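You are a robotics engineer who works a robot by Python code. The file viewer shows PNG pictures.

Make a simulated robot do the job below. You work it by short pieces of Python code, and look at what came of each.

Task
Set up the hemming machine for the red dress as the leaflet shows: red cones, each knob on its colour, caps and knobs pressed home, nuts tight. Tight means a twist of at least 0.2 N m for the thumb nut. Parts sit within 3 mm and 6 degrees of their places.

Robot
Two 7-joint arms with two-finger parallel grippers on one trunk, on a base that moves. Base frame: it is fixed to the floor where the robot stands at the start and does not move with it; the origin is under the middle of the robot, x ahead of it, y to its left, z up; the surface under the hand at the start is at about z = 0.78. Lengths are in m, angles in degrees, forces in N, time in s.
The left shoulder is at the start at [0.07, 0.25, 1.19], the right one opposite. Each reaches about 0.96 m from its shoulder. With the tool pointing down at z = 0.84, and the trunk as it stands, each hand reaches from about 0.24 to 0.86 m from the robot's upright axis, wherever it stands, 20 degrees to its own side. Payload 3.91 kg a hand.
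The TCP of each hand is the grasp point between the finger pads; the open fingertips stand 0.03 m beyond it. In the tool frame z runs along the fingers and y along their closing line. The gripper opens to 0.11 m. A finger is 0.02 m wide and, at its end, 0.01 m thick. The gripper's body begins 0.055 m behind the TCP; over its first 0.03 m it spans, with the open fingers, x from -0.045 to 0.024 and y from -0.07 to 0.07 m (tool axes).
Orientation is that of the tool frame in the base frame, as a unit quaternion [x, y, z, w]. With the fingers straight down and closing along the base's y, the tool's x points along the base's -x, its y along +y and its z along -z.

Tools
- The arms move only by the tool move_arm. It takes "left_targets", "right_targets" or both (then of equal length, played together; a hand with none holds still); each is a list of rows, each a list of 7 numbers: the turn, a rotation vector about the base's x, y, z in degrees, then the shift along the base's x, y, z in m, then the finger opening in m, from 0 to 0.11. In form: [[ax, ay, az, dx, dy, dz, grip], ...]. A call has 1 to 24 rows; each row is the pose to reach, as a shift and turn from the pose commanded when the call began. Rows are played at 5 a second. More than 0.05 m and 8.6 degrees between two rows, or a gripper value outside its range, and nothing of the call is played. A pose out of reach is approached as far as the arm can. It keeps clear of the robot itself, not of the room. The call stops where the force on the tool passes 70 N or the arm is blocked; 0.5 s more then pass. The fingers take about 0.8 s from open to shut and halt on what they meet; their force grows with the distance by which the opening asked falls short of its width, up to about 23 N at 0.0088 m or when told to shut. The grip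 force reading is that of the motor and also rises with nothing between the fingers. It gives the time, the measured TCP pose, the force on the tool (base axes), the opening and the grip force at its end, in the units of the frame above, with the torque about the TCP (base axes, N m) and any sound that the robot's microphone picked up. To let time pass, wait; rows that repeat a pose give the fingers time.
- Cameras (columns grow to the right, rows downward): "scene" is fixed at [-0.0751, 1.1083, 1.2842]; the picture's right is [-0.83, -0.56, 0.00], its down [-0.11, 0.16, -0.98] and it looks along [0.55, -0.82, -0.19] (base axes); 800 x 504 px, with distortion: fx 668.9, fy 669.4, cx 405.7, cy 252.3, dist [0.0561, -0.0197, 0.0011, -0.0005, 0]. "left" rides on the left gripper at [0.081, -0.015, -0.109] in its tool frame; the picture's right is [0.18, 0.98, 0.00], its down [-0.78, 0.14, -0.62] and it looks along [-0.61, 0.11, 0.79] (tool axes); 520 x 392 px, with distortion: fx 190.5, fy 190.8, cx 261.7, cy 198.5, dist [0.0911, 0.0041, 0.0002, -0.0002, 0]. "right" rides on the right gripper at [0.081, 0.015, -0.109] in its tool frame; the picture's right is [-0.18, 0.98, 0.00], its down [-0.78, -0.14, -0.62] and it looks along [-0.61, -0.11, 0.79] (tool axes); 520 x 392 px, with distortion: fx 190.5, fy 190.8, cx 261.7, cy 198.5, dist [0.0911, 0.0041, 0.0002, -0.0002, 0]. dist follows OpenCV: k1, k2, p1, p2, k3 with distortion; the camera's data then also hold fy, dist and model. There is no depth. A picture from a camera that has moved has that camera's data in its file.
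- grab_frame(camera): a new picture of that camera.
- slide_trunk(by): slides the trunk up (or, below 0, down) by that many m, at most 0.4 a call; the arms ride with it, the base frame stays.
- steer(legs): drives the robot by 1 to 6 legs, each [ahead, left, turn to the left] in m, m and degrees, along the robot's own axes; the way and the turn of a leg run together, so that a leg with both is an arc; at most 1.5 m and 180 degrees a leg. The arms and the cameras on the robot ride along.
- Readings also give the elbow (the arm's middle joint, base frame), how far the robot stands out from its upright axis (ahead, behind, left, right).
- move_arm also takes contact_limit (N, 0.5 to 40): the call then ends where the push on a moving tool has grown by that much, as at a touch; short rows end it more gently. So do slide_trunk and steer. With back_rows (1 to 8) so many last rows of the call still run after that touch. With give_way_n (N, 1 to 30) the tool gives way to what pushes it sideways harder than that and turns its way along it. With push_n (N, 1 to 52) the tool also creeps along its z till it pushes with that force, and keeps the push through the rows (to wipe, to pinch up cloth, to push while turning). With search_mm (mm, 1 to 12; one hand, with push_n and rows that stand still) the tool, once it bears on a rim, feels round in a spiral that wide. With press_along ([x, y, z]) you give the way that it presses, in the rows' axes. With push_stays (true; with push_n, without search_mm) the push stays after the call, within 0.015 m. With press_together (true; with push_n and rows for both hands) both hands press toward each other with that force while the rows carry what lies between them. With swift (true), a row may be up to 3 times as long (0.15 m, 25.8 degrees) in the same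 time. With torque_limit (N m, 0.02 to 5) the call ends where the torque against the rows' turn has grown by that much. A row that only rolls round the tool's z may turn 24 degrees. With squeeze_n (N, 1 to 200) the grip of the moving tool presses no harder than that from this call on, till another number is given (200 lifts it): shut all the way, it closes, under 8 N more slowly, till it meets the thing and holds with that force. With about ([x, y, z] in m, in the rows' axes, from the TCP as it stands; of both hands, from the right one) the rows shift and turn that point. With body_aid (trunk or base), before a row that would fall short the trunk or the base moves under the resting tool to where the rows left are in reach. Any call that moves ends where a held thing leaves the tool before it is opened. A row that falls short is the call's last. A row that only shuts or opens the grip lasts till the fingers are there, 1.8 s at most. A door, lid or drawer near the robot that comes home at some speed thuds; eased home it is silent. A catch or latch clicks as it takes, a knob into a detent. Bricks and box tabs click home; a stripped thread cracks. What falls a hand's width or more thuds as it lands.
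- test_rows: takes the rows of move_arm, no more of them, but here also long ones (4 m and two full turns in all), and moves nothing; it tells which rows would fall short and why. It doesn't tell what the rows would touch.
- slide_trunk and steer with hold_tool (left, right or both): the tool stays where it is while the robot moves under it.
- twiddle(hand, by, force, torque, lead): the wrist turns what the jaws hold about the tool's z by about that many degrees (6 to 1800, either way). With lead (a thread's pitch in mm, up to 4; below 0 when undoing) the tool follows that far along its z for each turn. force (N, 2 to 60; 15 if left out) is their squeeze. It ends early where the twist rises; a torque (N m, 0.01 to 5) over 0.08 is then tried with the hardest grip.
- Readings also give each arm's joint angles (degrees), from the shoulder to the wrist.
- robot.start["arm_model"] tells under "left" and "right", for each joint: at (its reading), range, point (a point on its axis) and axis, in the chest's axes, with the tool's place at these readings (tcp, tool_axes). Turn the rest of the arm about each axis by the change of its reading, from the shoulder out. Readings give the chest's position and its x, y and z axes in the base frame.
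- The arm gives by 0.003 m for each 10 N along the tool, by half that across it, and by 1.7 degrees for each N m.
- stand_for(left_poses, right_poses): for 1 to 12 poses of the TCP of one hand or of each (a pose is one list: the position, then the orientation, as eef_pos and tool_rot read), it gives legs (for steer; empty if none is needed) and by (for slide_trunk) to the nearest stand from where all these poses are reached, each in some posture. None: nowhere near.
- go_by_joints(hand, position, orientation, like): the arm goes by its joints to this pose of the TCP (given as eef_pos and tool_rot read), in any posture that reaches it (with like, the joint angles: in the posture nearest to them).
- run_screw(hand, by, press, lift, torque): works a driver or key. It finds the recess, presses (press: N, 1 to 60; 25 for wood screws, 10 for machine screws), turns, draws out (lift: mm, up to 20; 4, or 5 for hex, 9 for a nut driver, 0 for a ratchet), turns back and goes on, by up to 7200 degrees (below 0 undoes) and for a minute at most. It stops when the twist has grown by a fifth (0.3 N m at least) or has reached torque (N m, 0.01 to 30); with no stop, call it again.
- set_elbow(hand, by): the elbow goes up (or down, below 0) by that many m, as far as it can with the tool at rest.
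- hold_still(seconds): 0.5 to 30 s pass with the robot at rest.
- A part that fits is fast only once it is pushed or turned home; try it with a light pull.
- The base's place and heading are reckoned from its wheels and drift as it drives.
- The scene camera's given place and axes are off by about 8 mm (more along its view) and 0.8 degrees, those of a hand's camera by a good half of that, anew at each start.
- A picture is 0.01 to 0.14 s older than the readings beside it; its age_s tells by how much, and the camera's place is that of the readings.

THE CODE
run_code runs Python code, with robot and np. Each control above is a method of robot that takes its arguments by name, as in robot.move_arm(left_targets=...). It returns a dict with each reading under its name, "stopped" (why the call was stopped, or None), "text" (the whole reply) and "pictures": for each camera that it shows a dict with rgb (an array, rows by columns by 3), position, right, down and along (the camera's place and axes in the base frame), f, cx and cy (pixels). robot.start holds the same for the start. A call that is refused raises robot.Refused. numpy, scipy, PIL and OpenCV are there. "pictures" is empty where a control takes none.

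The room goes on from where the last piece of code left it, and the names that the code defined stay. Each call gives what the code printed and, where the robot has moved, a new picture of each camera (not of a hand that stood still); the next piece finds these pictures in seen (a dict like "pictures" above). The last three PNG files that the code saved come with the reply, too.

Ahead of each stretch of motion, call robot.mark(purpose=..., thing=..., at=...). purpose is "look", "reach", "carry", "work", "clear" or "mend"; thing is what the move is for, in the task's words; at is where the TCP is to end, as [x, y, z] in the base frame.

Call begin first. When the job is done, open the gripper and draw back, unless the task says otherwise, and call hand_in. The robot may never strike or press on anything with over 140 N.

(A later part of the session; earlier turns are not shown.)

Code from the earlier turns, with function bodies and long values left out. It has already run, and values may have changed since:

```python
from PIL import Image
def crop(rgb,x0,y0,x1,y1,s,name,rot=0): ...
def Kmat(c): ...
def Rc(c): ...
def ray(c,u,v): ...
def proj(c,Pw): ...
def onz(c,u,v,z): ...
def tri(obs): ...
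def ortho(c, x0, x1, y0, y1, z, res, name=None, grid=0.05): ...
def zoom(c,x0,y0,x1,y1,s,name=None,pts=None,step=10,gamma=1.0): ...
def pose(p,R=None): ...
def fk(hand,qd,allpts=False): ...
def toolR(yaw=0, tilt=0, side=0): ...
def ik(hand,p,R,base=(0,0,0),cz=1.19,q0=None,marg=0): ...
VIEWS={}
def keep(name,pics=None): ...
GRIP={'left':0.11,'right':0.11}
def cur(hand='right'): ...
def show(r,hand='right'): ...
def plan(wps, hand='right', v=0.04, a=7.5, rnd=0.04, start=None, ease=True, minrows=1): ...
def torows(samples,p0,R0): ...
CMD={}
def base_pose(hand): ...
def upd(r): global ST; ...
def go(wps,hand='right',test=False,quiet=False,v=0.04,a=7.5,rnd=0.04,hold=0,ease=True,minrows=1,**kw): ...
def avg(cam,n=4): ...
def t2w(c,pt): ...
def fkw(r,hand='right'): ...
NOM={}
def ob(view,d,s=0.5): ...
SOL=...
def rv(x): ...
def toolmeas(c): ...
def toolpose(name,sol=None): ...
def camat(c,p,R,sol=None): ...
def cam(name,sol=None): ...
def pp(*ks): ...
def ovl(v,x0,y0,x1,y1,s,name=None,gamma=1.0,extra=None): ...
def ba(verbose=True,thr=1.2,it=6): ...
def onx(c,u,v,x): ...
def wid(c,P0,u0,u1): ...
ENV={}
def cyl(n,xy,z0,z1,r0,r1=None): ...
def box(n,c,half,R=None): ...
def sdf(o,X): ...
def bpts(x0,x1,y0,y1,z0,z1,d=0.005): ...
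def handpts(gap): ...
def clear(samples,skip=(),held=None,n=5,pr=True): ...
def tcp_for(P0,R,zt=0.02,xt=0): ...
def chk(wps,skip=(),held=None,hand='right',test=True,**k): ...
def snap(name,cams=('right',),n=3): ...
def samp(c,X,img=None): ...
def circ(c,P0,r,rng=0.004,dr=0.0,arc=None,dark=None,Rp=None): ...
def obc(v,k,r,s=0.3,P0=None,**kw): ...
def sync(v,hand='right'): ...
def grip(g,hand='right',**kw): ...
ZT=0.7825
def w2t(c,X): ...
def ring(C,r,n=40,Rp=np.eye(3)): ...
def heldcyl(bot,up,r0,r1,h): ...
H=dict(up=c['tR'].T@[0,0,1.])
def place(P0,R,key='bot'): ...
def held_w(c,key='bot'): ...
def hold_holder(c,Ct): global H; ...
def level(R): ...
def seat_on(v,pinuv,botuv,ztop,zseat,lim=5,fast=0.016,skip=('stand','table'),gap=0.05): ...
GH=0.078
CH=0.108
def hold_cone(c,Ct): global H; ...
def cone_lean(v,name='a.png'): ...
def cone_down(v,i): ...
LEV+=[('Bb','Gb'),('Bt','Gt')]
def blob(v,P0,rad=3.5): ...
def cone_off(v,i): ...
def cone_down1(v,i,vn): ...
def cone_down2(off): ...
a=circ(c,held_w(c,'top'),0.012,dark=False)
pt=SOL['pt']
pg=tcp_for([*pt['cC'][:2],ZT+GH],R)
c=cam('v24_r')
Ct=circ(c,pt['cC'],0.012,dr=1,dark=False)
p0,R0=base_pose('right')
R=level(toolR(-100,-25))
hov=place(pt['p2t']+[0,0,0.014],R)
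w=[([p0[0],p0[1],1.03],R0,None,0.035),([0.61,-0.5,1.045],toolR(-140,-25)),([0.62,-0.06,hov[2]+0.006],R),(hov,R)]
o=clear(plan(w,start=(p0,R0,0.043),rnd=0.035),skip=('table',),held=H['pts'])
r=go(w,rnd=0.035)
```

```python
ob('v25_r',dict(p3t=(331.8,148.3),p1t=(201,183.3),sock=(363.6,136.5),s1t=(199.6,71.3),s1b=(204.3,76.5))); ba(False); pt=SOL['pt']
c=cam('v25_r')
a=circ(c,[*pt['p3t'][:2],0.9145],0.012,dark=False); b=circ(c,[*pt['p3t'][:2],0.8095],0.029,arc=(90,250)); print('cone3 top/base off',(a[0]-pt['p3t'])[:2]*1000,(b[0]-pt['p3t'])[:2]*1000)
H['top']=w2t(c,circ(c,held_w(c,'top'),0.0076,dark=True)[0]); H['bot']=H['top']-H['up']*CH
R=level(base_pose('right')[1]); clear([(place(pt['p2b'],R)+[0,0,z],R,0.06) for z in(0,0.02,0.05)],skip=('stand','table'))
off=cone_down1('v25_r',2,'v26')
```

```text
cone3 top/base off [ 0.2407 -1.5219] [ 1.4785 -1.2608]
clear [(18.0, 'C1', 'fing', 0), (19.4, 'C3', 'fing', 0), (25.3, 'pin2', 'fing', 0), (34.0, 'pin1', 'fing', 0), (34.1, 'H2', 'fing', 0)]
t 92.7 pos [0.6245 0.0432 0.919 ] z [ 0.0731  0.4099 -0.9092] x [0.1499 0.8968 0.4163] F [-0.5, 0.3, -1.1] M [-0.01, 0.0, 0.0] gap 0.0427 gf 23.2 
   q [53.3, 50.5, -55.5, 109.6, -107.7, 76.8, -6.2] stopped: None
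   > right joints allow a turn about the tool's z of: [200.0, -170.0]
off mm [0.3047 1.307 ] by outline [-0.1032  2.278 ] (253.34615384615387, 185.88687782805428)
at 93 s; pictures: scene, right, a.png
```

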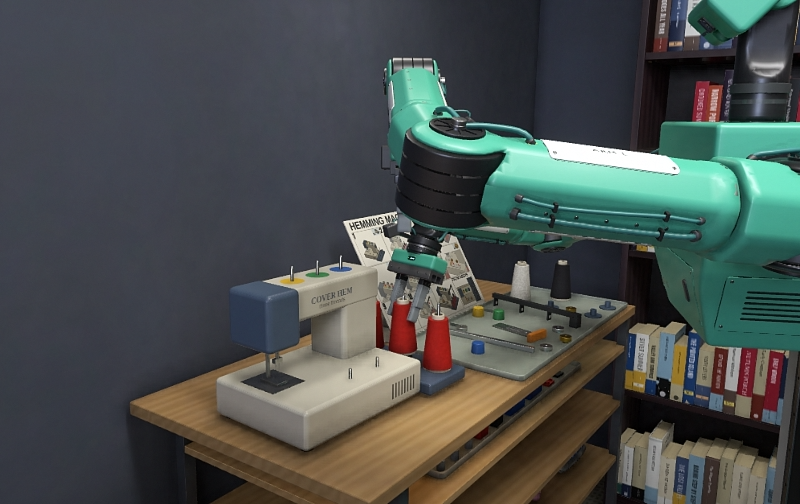

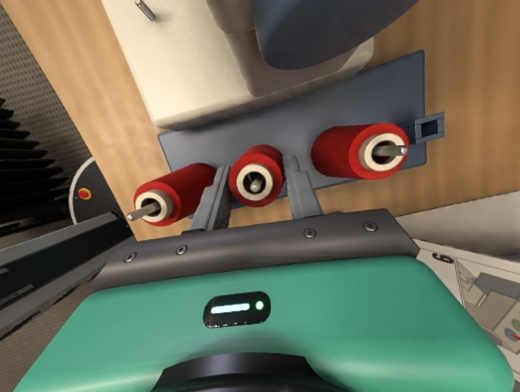

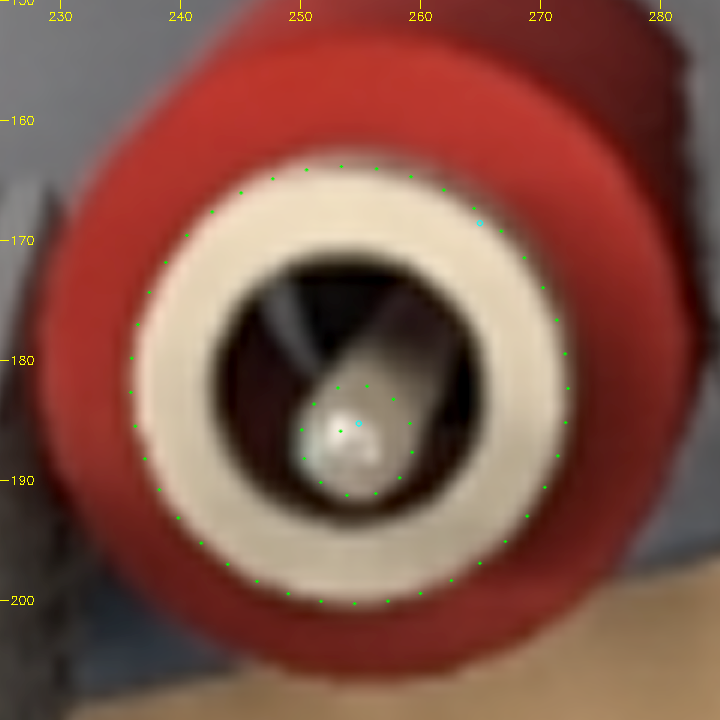

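```python
r=cone_down2([0.0,0.0019])
assert r['stopped'] and abs(r['right_eef_pos'][2]-0.904)<0.004
cyl('C2',pt['p2b'],0.8065,0.9145,0.029,0.0185)
p0,R0=base_pose('right')
robot.mark(purpose="clear",thing="third red cone",at=list(p0+[-0.006,-0.02,0.06]))
grip(0.06); snap('v27',('right',),2); sync('v27_r')
ovl('v27_r',225,150,285,210,12,'a.png',gamma=0.8)
ZF=ZT+0.004
R=toolR(-85,0); pg=np.r_[pt['cap1'][:2],ZF+0.0015+0.03]
w=[(p0+[-0.004,-0.018,0.06],R0,0.06,0.03),([0.61,-0.08,0.985],R0,0.05),([0.55,-0.47,0.945],R,0.034),(pg+[0,0,0.035],R,0.034)]
o=clear(plan(w,start=(*base_pose('right'),0.06),rnd=0.06)+[(pg,R,0.034)],skip=('table','stand','cap1')); assert o[0][0]>5
go(w,test=True,rnd=0.06)
```

```text
t 94.6 pos [0.6263 0.0433 0.9043] z [ 0.0749  0.4112 -0.9085] x [0.151  0.8959 0.4179] F [-0.3, 0.2, 0.7] M [0.03, -0.05, 0.0] gap 0.0427 gf 23.3 
   q [52.0, 50.7, -55.9, 109.0, -108.6, 75.2, -6.9] stopped: stopped in row 6 (right hand): the force on the tool changed by as much as was asked; the commanded pose now lies on the row's line, as far along as the tool got
   > right joints allow a turn about the tool's z of: [200.0, -170.0]
   > stopped in row 6 (right hand): the force on the tool changed by as much as was asked; the commanded pose now lies on the row's line, as far along as the tool got
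t 95.1 pos [0.626  0.0431 0.904 ] z [ 0.0718  0.4112 -0.9087] x [0.1502 0.8962 0.4174] F [0.3, 0.6, -0.6] M [0.01, 0.02, -0.01] gap 0.0596 gf 0.0 
   q [51.9, 50.7, -55.9, 109.1, -108.6, 75.2, -6.9] stopped: None
   > right joints allow a turn about the tool's z of: [200.0, -170.0]
clear [(8.3, 'caph1', 'fing', 19), (8.9, 'C2', 'fing', 0), (20.0, 'C1', 'fing', 0), (20.2, 'cW', 'body', 19), (20.7, 'C3', 'fing', 0)]
19 rows; every row is in reach
at 95 s; pictures: scene, right, a.png
```

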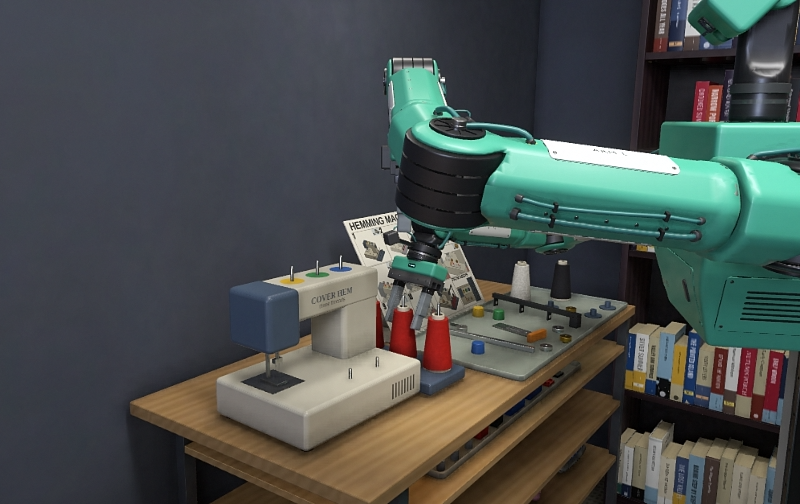

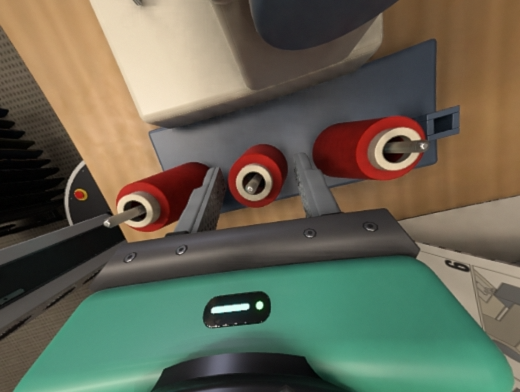

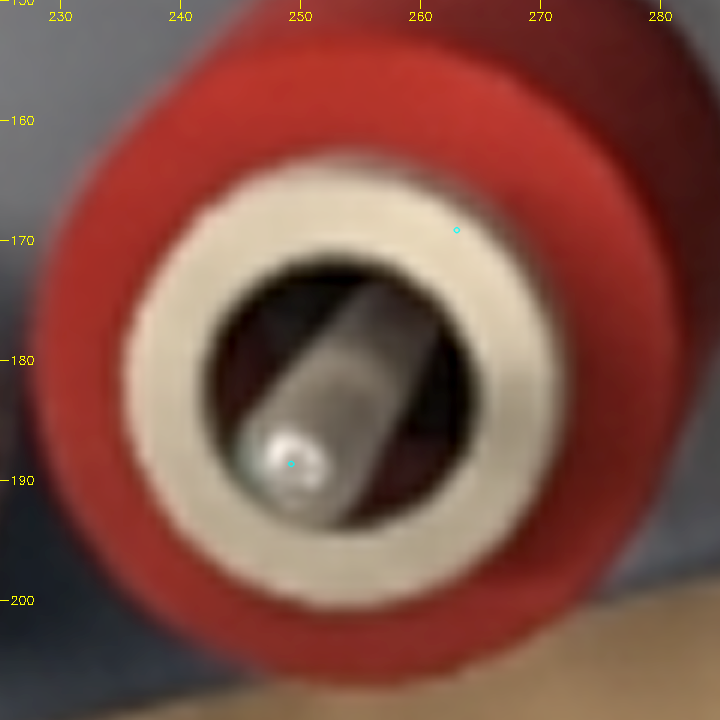

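```python
robot.mark(purpose="reach",thing="first cap",at=list(pg))
r=go(w,rnd=0.06)
snap('v28',('right',)); ovl('v28_r',60,0,420,230,4,'a.png',gamma=0.8); ovl('v27_r',90,100,470,250,4,'b.png',gamma=0.8)
```

```text
t 99.4 pos [ 0.5469 -0.5488  0.8561] z [ 0.0043 -0.0012 -1.    ] x [-0.0834  0.9965 -0.0016] F [-1.3, 0.3, 0.1] M [0.0, -0.01, 0.0] gap 0.0346 gf 0.0 
   q [39.5, 111.0, -79.3, 99.6, -77.4, 50.8, -84.5] stopped: None
   > right joints allow a turn about the tool's z of: [350.0, -80.0]
at 99 s; pictures: scene, right, a.png, b.png
```

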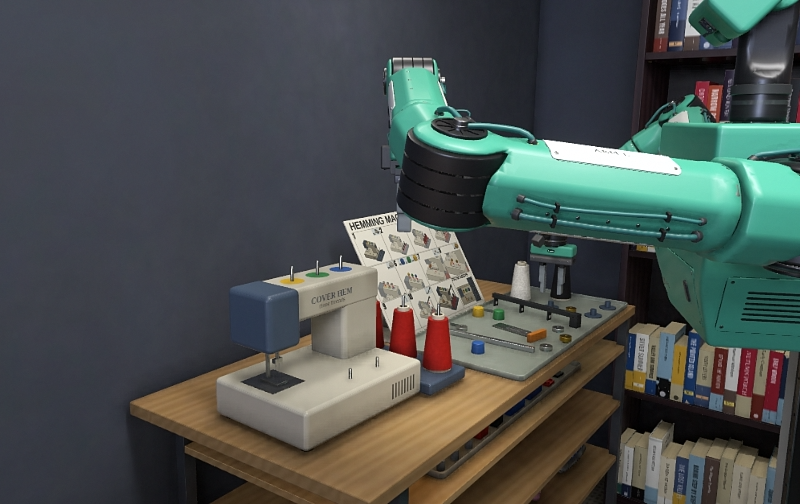

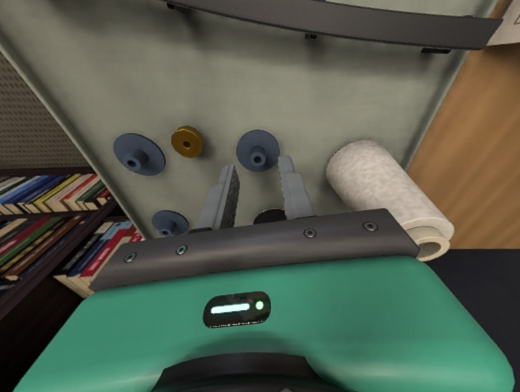

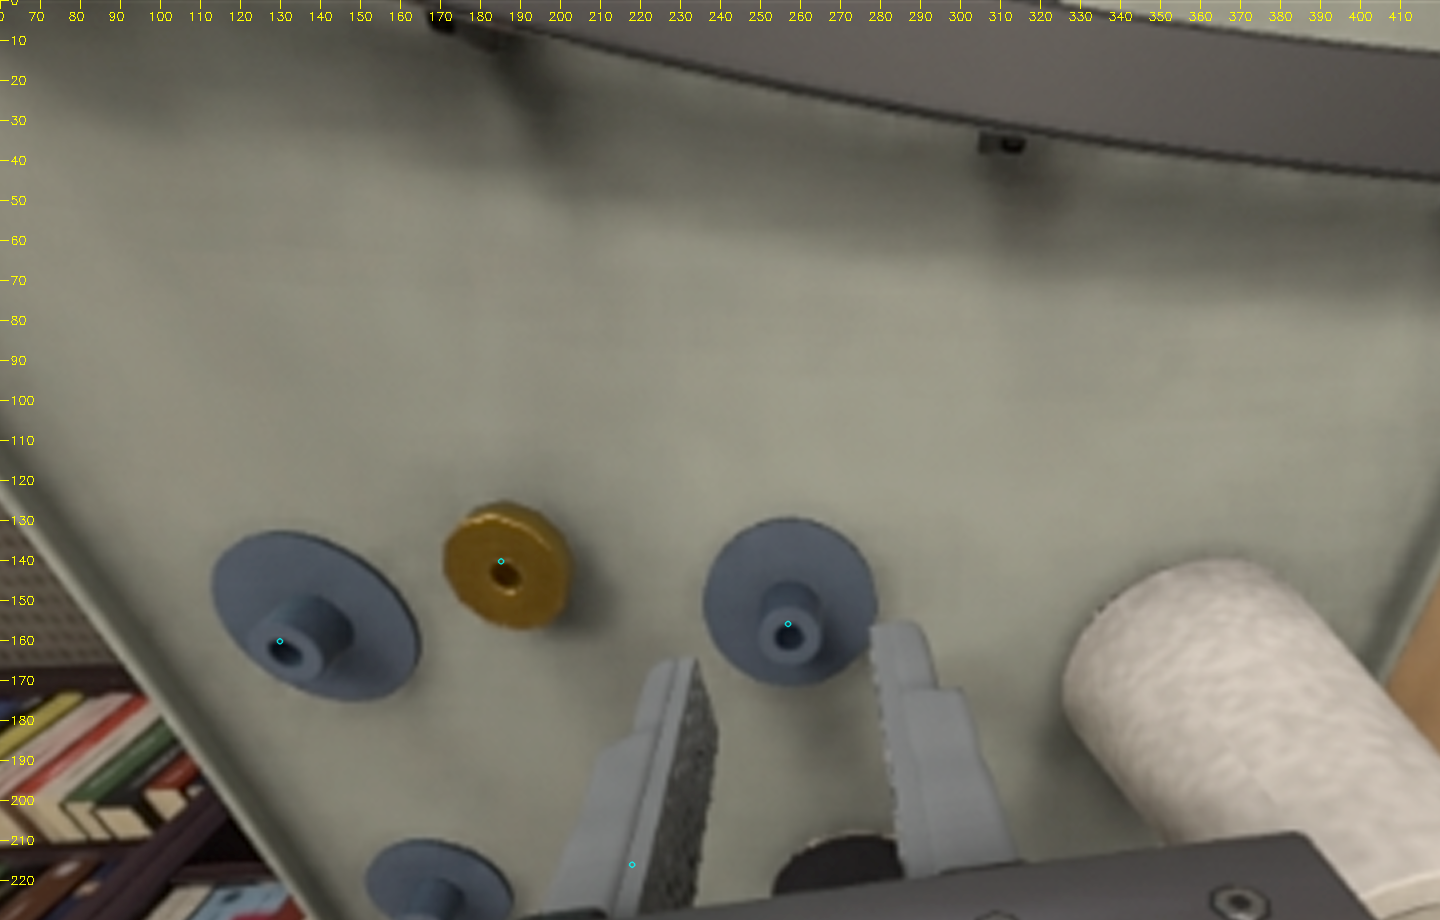

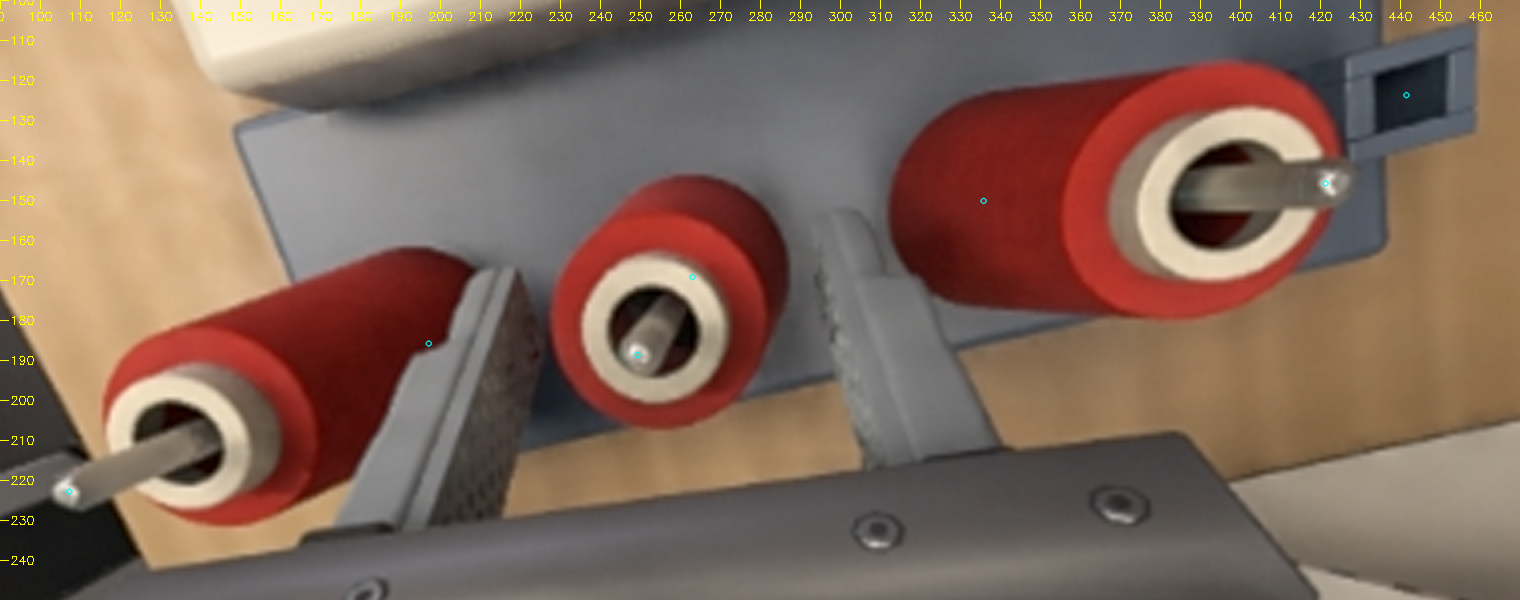

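```python
ob('v27_r',dict(p1t=(106.3,222.8),p2t=(249.6,188.5,0.3),p3t=(423.3,145.3),sock=(442.7,123.5)))
obc('v28_r','cap1',0.0034,dark=True,rng=0.006); obc('v28_r','cap2',0.0034,dark=True,rng=0.006); obc('v28_r','nut2',0.0033,dark=True,rng=0.006)
obc('v12_r','cap1',0.0034,dark=True); obc('v12_r','nut2',0.0033,dark=True)
ba(); pt=SOL['pt']; pp('cap1','cap2','cap3','nut2','p1t','p2t','p3t'); print(SOL['view']['v28_r']*1000,toolpose('v28_r')[0]); cc=VIEWS['v28_r']; print(cc['tp'],cc['position']-cc['tR']@NOM['right'][0])
c=cam('v28_r')
for k in('cap1','cap2'):
    for z in(0.784,0.7865): print(k,z,circ(c,[*pt[k][:2],z],0.022,dr=1))
```

```text
v28_r cap1 [ 0.5465 -0.5512  0.7994] r 3.4 sc 5.9 [257.2 159.2]
v28_r cap2 [ 0.4297 -0.5448  0.7994] r 3.4 sc 6.3 [131.2 163.2]
v28_r nut2 [ 0.4843 -0.5315  0.7966] r 3.3 sc 5.1 [186.3 143.8]
v12_r cap1 [ 0.546  -0.5492  0.7994] r 3.4 sc 8.4 [191.9 108.9]
v12_r nut2 [ 0.4843 -0.53    0.7966] r 3.3 sc 11.5 [172.1 187.3]
right [-2.7  2.2 -2.2] [-0.3   0.02  0.01] sd [0.4 0.3 0.5] [0.06 0.08 0.06]
left [ 4.  -1.5 -5.4] [0.05 0.01 0.07] sd [1.2 1.1 1. ] [0.1  0.14 0.12]
scene [ 6.3  7.9 -4.3] [ 0.14  0.96 -0.83] sd [3.2 2.1 2.7] [0.07 0.16 0.09]
drift [ 0.0008 -0.0001 -0.0104] w [0.0089] fing [[0.7, -0.3], [0.2, -0.5], [-0.8, 0.6], [0.6, 1.6], [0.4, -0.2], [0.3, -0.6], [-1.3, 0.3]]
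cap1 [ 0.5465 -0.5486  0.8001] [0.4 0.4 0.8]
cap2 [ 0.4303 -0.5424  0.8001] [0.6 0.5 0.8]
cap3 [ 0.4213 -0.637   0.8001] [1.  1.4 0.8]
nut2 [ 0.4846 -0.5292  0.7972] [0.4 0.4 0.8]
p1t [0.5423 0.0568 0.9345] [0.4 0.4 0.8]
p2t [0.6271 0.0499 0.9345] [0.4 0.4 0.8]
p3t [0.7119 0.0429 0.9344] [0.4 0.4 0.8]
[-0.1037  1.7162 -0.5797  0.2099  0.0222 -0.1053] [ 0.5471 -0.5468  0.8548]
[ 0.5469 -0.5488  0.8561] [ 0.5478 -0.5478  0.8541]
cap1 0.784 (array([ 0.5467, -0.5488,  0.784 ]), np.float64(0.02229291647628553), np.float64(7.027068876030686))
cap1 0.7865 (array([ 0.5468, -0.5477,  0.7865]), np.float64(0.02198751350438446), np.float64(7.032028726175508))
cap2 0.784 (array([ 0.4307, -0.5426,  0.784 ]), np.float64(0.022548115121493892), np.float64(7.502304736217591))
cap2 0.7865 (array([ 0.4325, -0.5415,  0.7865]), np.float64(0.022245128027867735), np.float64(7.514456379274122))
at 99 s; pictures: none, as the robot has not moved
```

```python
sync('v28_r'); R=toolR(-85,0); pg=np.r_[pt['cap1'][:2],0.8175]
r=go([(pg+[0,0,0.02],R,0.03),(pg,R,0.028)],v=0.015)
r=grip(0.004)
snap('v29',('right',)); obc('v29_r','cap2',0.0034,dark=True); obc('v29_r','nut2',0.0033,dark=True); ba(False); pt=SOL['pt']; c=cam('v29_r')
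Ct=circ(c,pt['cap1'],0.0034,dark=True); Cf=circ(c,[*pt['cap1'][:2],0.7845],0.0223,dr=1); print(Ct,Cf,w2t(c,Ct[0]),w2t(c,Cf[0]),c['tp'])
ovl('v29_r',205,125,305,215,10,'a.png',gamma=0.7,extra=np.vstack([ring(*Ct[:2],12),ring(*Cf[:2])]))
```

```text
t 100.5 pos [ 0.5467 -0.5501  0.8177] z [-0.0015  0.0013 -1.    ] x [-0.089   0.996   0.0015] F [0.6, -0.7, 1.6] M [0.03, -0.04, 0.04] gap 0.0287 gf 0.1 
   q [38.0, 107.5, -82.1, 97.0, -77.8, 46.7, -85.0] stopped: None
   > right joints allow a turn about the tool's z of: [260.0, -80.0]
t 101.1 pos [ 0.5465 -0.5502  0.818 ] z [-0.0015  0.0013 -1.    ] x [-0.089   0.996   0.0015] F [0.1, -0.4, 1.5] M [0.02, -0.05, -0.01] gap 0.0147 gf 23.3 
   q [38.0, 107.6, -82.1, 96.9, -77.7, 46.7, -85.1] stopped: None
   > right joints allow a turn about the tool's z of: [260.0, -80.0]
v29_r cap2 [ 0.4297 -0.544   0.8001] r 3.4 sc 6.4 [103.4 182. ]
v29_r nut2 [ 0.4844 -0.5305  0.7972] r 3.3 sc 5.5 [171.2 159.4]
(array([ 0.546 , -0.5488,  0.8004]), 0.0034, np.float64(4.040805593885011)) (array([ 0.5463, -0.5486,  0.7845]), np.float64(0.022176082482111288), np.float64(5.861967126440543)) [ 0.0009 -0.0002  0.0169] [0.001  0.0001 0.0329] [ 0.5463 -0.5497  0.8174]
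at 101 s; pictures: scene, right, a.png
```

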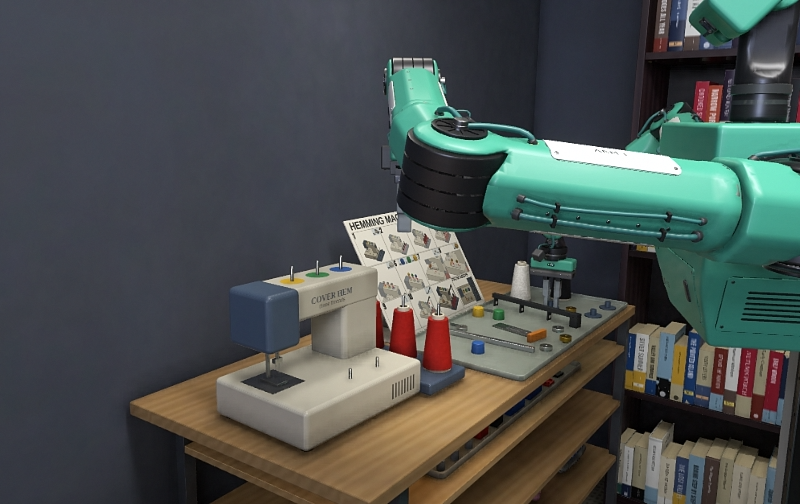

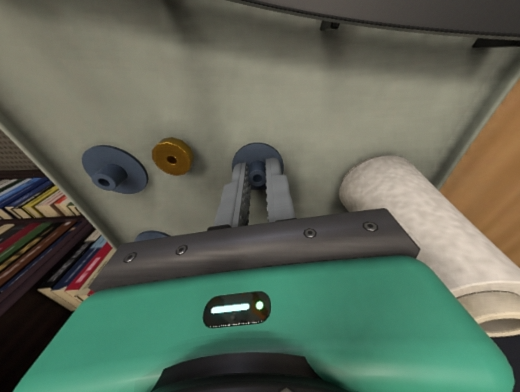

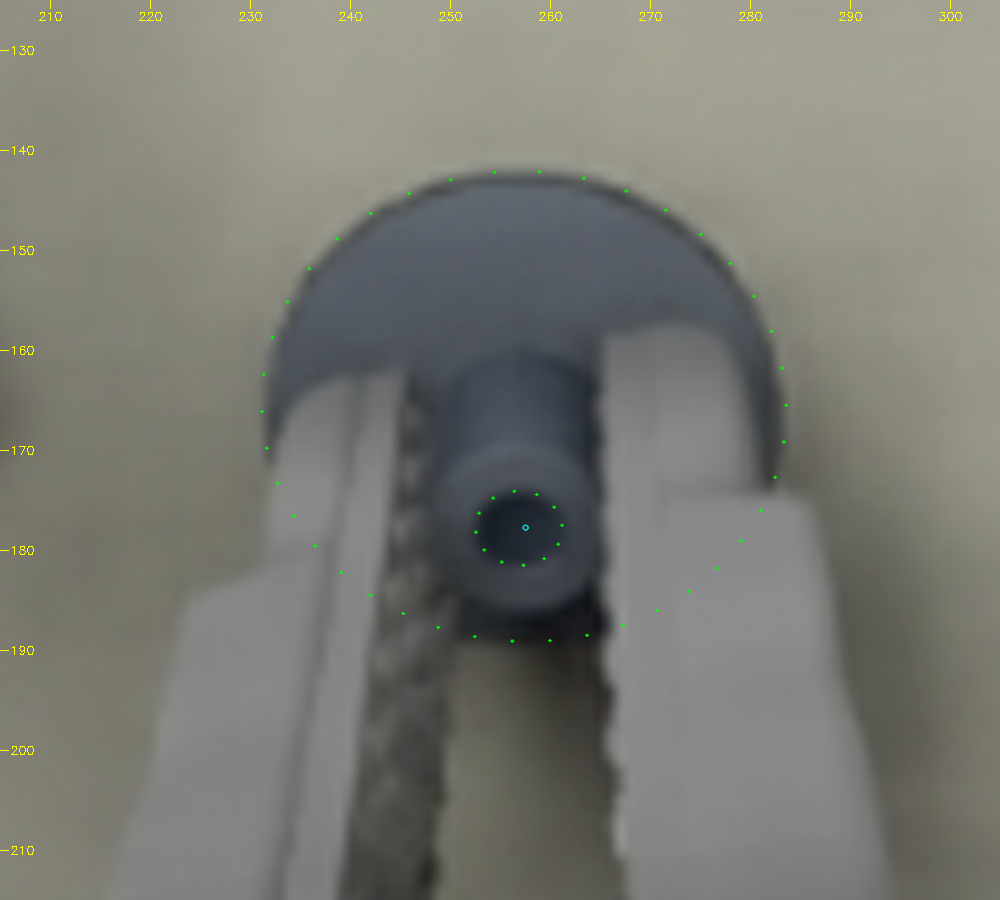

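```python
def hold_flat(c,Ct,h,r0,r1=None):
    global H
    H=dict(up=c['tR'].T@[0,0,1.]); H['top']=(Ct-c['tp'])@c['tR']; H['bot']=H['top']-H['up']*h; H['pts']=heldcyl(H['bot'],H['up'],r0,r0 if r1 is None else r1,h); print('in hand',H['bot'],H['up'])
hold_flat(c,(Ct[0]+np.r_[Cf[0][:2],Ct[0][2]])/2,0.0178,0.0225,0.01); ENV.pop('cap1'); ENV.pop('caph1'); sync('v29_r')
p0,R0=base_pose('right'); R=level(toolR(-90,0)); hov=place(pt['p1t']+[0,-0.032,0.009],R)
w=[(p0+[0,0,0.07],R0,None,0.03),([0.545,-0.35,hov[2]-0.01],R),([0.543,-0.06,hov[2]+0.004],R),(hov,R)]
o=clear(plan(w,start=(p0,R0,0.015),rnd=0.05),skip=('table',),held=H['pts']); assert o[0][0]>8
robot.mark(purpose="carry",thing="first cap onto the front spool pin",at=list(place([*pt['p1t'][:2],0.9145],R)))
r=go(w,rnd=0.05)
snap('v30',('right','scene')); c=cam('v30_r')
ex=np.vstack([ring(held_w(c)+[0,0,0.002],0.0222),ring(held_w(c,'top'),0.0034,12)])
ovl('v30_r',205,90,305,200,9,'a.png',gamma=0.7,extra=ex); ovl('v30_r',200,20,520,220,4,'b.png',gamma=0.8); ovl('v30_s',415,270,480,330,12,'c.png',gamma=0.7,extra=ex)
```

```text
in hand [ 0.001  -0.      0.0347] [ 0.0005 -0.0013 -1.    ]
clear [(12.7, 'pin1', 'held', 18), (21.8, 'cW', 'body', 0), (28.4, 'nut2', 'held', 0), (29.1, 'C1', 'held', 18), (37.5, 'cK', 'body', 0)]
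t 105.4 pos [0.5412 0.0252 0.977 ] z [-0.0014 -0.0014 -1.    ] x [-0.      1.     -0.0014] F [0.3, 0.7, 0.2] M [0.01, 0.01, 0.03] gap 0.0145 gf 22.9 
   q [70.9, 46.4, -68.6, 117.9, -98.6, 102.5, 2.2] stopped: None
   > right joints allow a turn about the tool's z of: [170.0, -170.0]
at 105 s; pictures: scene, right, a.png, b.png, c.png
```

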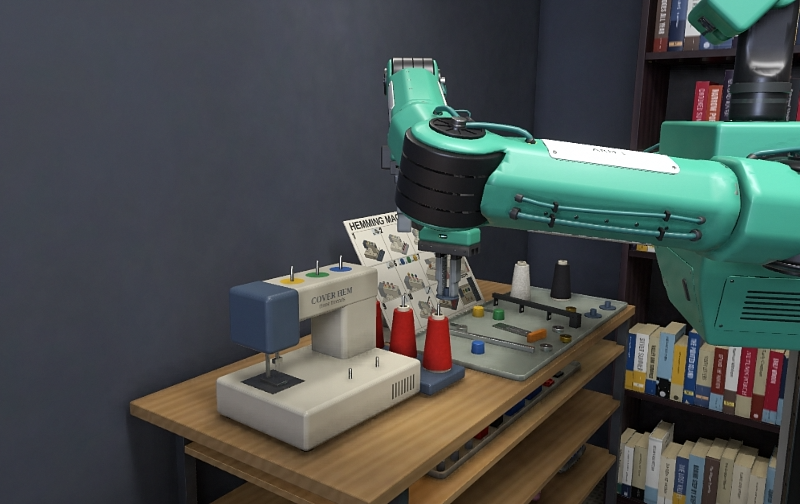

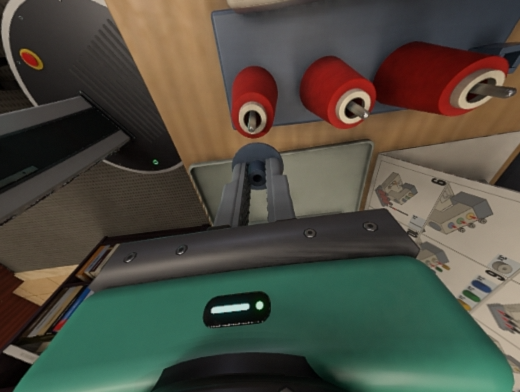

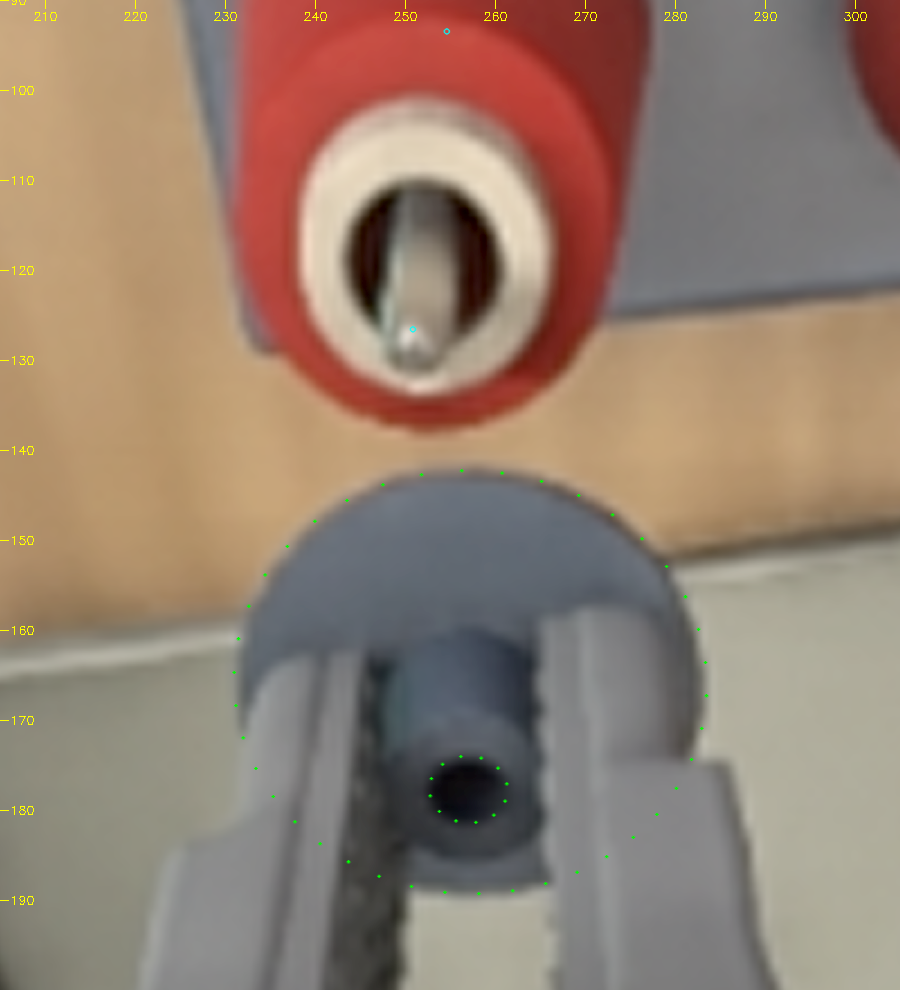

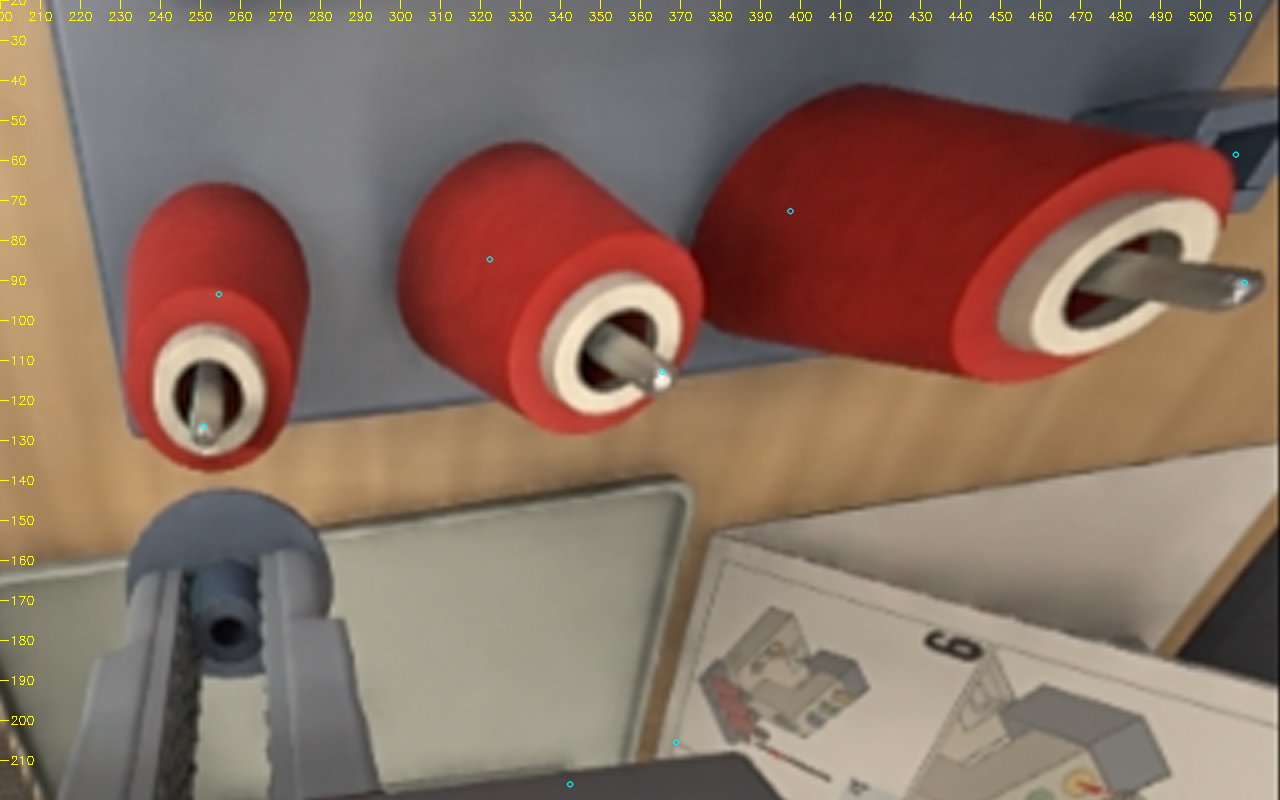

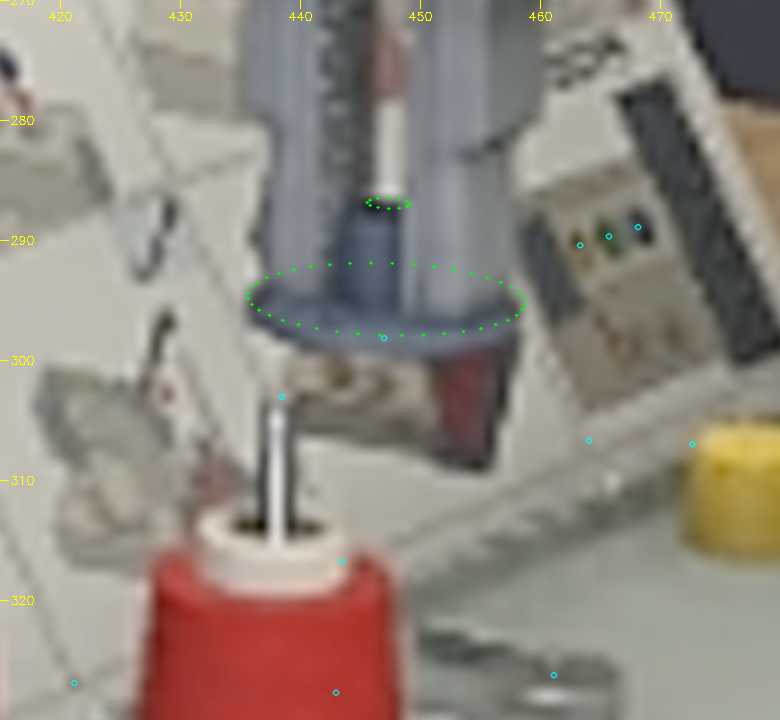

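```python
ob('v30_r',dict(p1t=(250.8,128.0,0.3),p2t=(365.5,115,0.4),p3t=(510.5,92.6,0.7))); ba(False); pt=SOL['pt']
for v,idx in(('v27_r','123'),('v30_r','123'),('v25_r','3'),('v20_r','3')):
    for i in idx: obc(v,'C%st'%i,0.0118,P0=[*pt['p%st'%i][:2],0.9145],dark=False,s=0.4)
LEV+=[('C1t','C2t'),('C1t','C3t')]; ba(False); pt=SOL['pt']; pp('C1t','C2t','C3t','p1t','p2t','p3t'); print(SOL['view']['v30_r']*1000)
def over(v,P0,clr=0.004):
    sync(v); p0,R=base_pose('right'); R=level(R); tgt=place(np.array(P0)+[0,0,clr],R); print('shift mm',(tgt-p0)*1000)
    go([(np.r_[tgt[:2],max(tgt[2]+0.003,p0[2]-0.002)],R),(tgt,R)],v=0.015,rnd=0.004,quiet=True); return tgt,R
c=cam('v30_r'); pin=onz(c,250.8,128.0,pt['p1t'][2]); print(pin)
tgt,R=over('v30_r',pin)
seat=place([*pin[:2],pt['C1t'][2]],R); print('seat',seat,'tip',place(pin,R))
r=go([(seat+[0,0,-0.002],R)],v=0.003,ease=False,contact_limit=5)
```

```text
v27_r C1t [0.5435 0.0572 0.9145] r 11.8 sc 8.2 [134.8 210.7]
v27_r C2t [0.6269 0.0498 0.9145] r 11.8 sc 8.4 [253.2 182.8]
v27_r C3t [0.7123 0.0413 0.9145] r 11.8 sc 8.8 [396.9 149.1]
v30_r C1t [0.5425 0.0572 0.9145] r 11.8 sc 8.1 [251.9 119.4]
v30_r C2t [0.6265 0.0497 0.9145] r 11.8 sc 8.7 [353.9 107.9]
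v30_r C3t [0.712  0.0412 0.9145] r 11.8 sc 8.8 [479.7  90.6]
v25_r C3t [0.7124 0.0412 0.9145] r 11.8 sc 9.2 [328.  149.8]
v20_r C3t [0.7128 0.0414 0.9145] r 11.8 sc 9.0 [403.2 127.4]
C1t [0.5426 0.0571 0.9136] [0.5 0.4 0.9]
C2t [0.6268 0.0496 0.9136] [0.4 0.4 0.9]
C3t [0.7128 0.041  0.9136] [0.5 0.4 0.9]
p1t [0.5422 0.0567 0.9349] [0.4 0.3 0.7]
p2t [0.6271 0.0497 0.935 ] [0.3 0.3 0.7]
p3t [0.7119 0.0427 0.9348] [0.4 0.4 0.7]
[ 0.1737  0.801  -0.5141  0.133   0.0811  0.462 ]
[0.5422 0.0569 0.9349]
shift mm [ 0.7399 30.4337 -2.4198]
seat [0.5423 0.0559 0.9483] tip [0.5423 0.0559 0.9697]
t 108.9 pos [0.5422 0.0536 0.9493] z [ 0.0028  0.0028 -1.    ] x [-0.0057  1.      0.0028] F [0.4, 2.3, 3.7] M [0.05, -0.04, -0.01] gap 0.0145 gf 23.0 
   q [70.3, 42.5, -71.7, 114.6, -101.6, 100.0, 2.8] stopped: None
   > right joints allow a turn about the tool's z of: [170.0, -170.0]
at 109 s; pictures: scene, right
```

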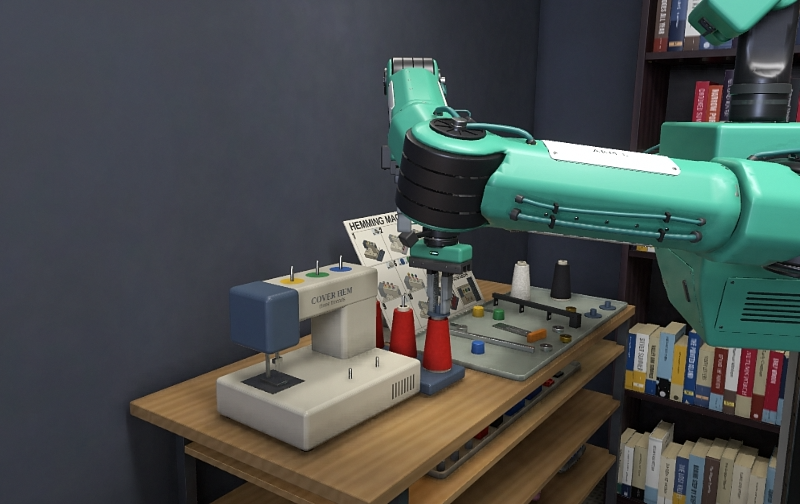

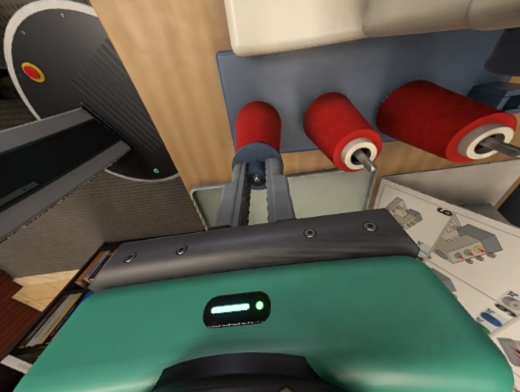

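```python
snap('v31',('right','scene'))
robot.mark(purpose="work",thing="press the first cap home",at=list(seat))
def press(n,rows=5,hand='right',**kw):
    r=upd(robot.move_arm(**{hand+'_targets':[[0,0,0,0,0,0,GRIP[hand]]]*rows},push_n=n,**kw)); CMD.pop(hand,None); show(r,hand); return r
r=press(20)
snap('v32',('right','scene'))
Image.fromarray(np.hstack([zoom(cam('v31_s'),415,285,465,330,14,gamma=0.7),zoom(cam('v32_s'),415,285,465,330,14,gamma=0.7)])).save('a.png')
Image.fromarray(np.hstack([zoom(cam('v31_r'),220,125,295,205,9,gamma=0.7),zoom(cam('v32_r'),220,125,295,205,9,gamma=0.7)])).save('b.png')
```

```text
t 110.1 pos [0.5421 0.0536 0.949 ] z [-0.      0.0057 -1.    ] x [-0.0028  1.      0.0057] F [-1.1, 0.3, 17.7] M [0.03, 0.04, -0.04] gap 0.0149 gf 23.4 
   q [70.2, 42.5, -71.6, 114.3, -101.7, 99.9, 2.6] stopped: None
   > right joints allow a turn about the tool's z of: [170.0, -170.0]
   > heard: snap
at 110 s; pictures: scene, a.png, b.png
```

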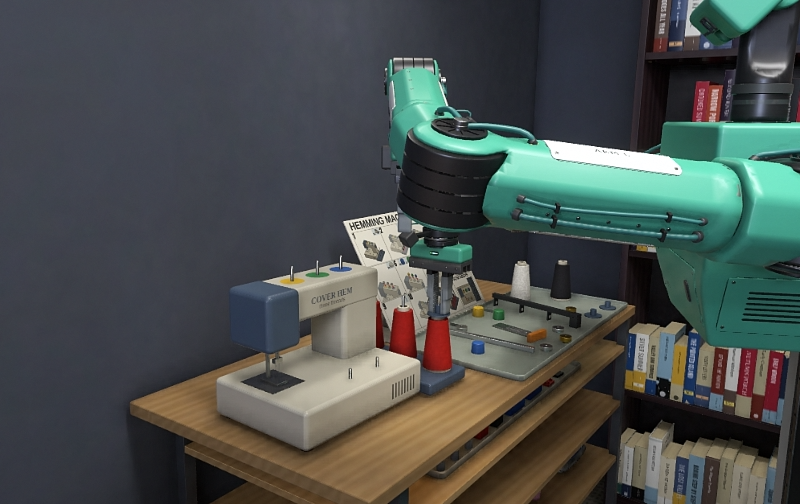

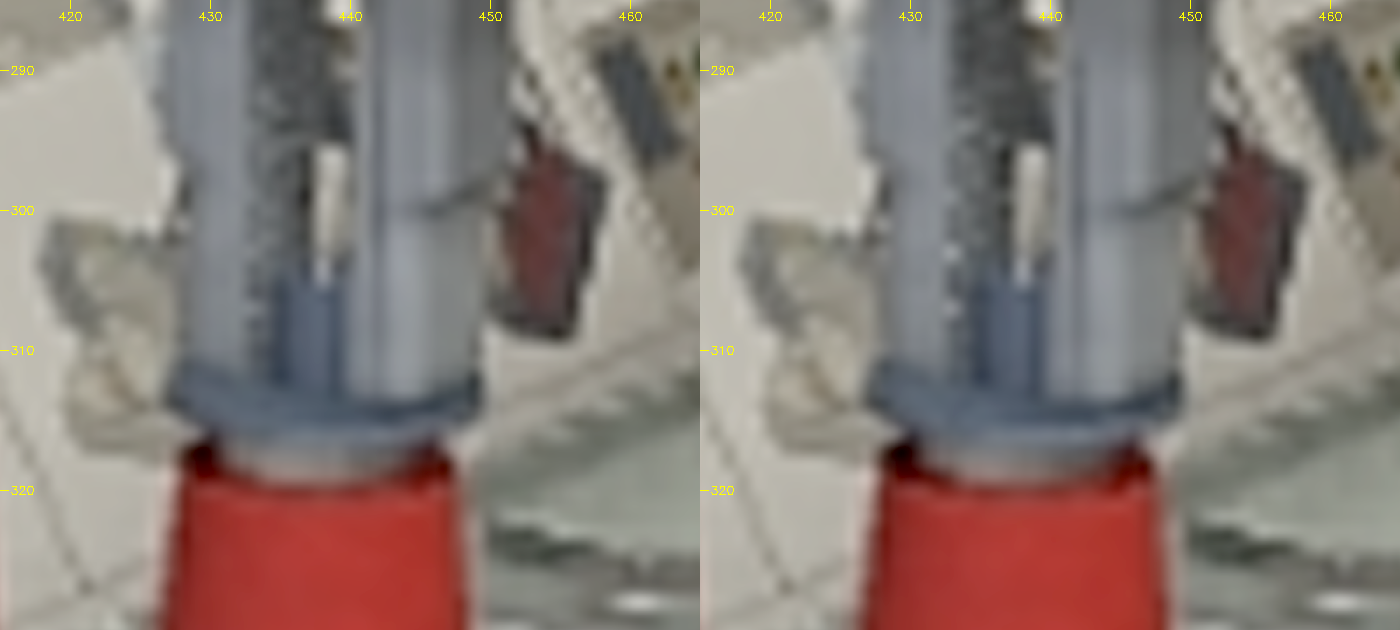

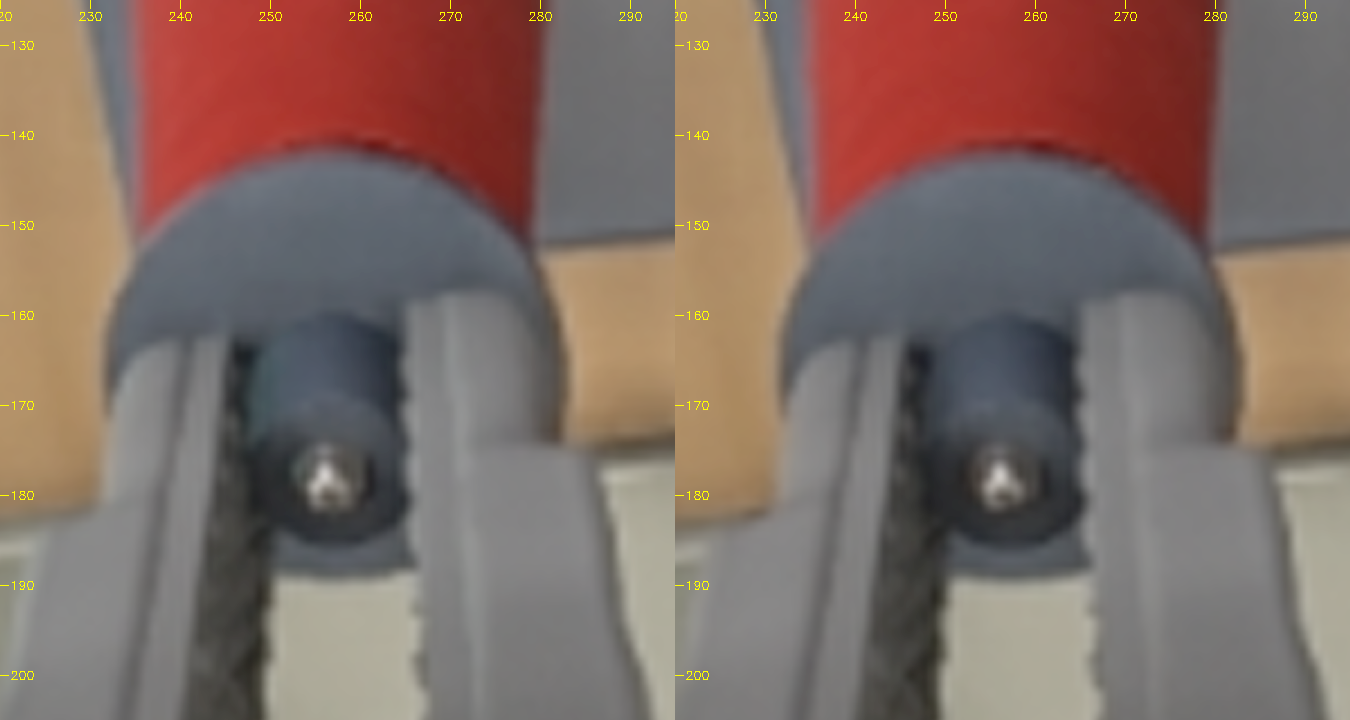

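```python
def rel(rows,hand='right',**kw):
    r=upd(robot.move_arm(**{hand+'_targets':rows},**kw)); GRIP[hand]=rows[-1][6]; CMD.pop(hand,None); show(r,hand); return r
g=GRIP['right']
r=rel([[0,0,0,0,0,0.004,g],[0,0,0,0,0,0.0068,g]])
```

```text
t 110.9 pos [0.5421 0.0538 0.9492] z [ 0.0042 -0.0014 -1.    ] x [ 0.      1.     -0.0014] F [-0.5, -0.1, 2.9] M [0.02, 0.01, 0.0] gap 0.0149 gf 23.1 
   q [70.3, 42.4, -71.6, 114.5, -101.5, 100.1, 2.9] stopped: None
   > right joints allow a turn about the tool's z of: [170.0, -170.0]
at 111 s; pictures: scene
```

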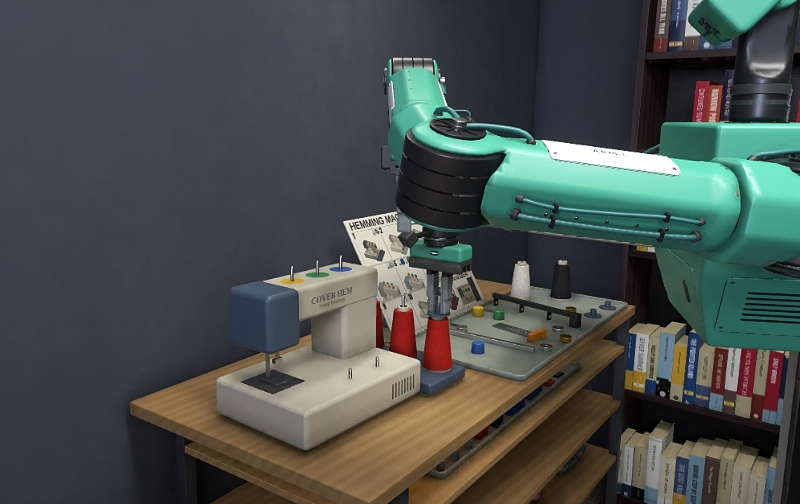

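```python
r=rel([[0,0,0,0,0,0.003,g]])
```

```text
t 111.4 pos [0.5426 0.0548 0.95  ] z [ 0.  0. -1.] x [-0.0057  1.      0.    ] F [-1.7, 2.2, -1.9] M [0.11, -0.02, -0.03] gap 0.0149 gf 23.1 
   q [70.4, 42.4, -71.6, 114.6, -101.4, 100.2, 2.9] stopped: None
   > right joints allow a turn about the tool's z of: [170.0, -170.0]
at 111 s; pictures: scene
```

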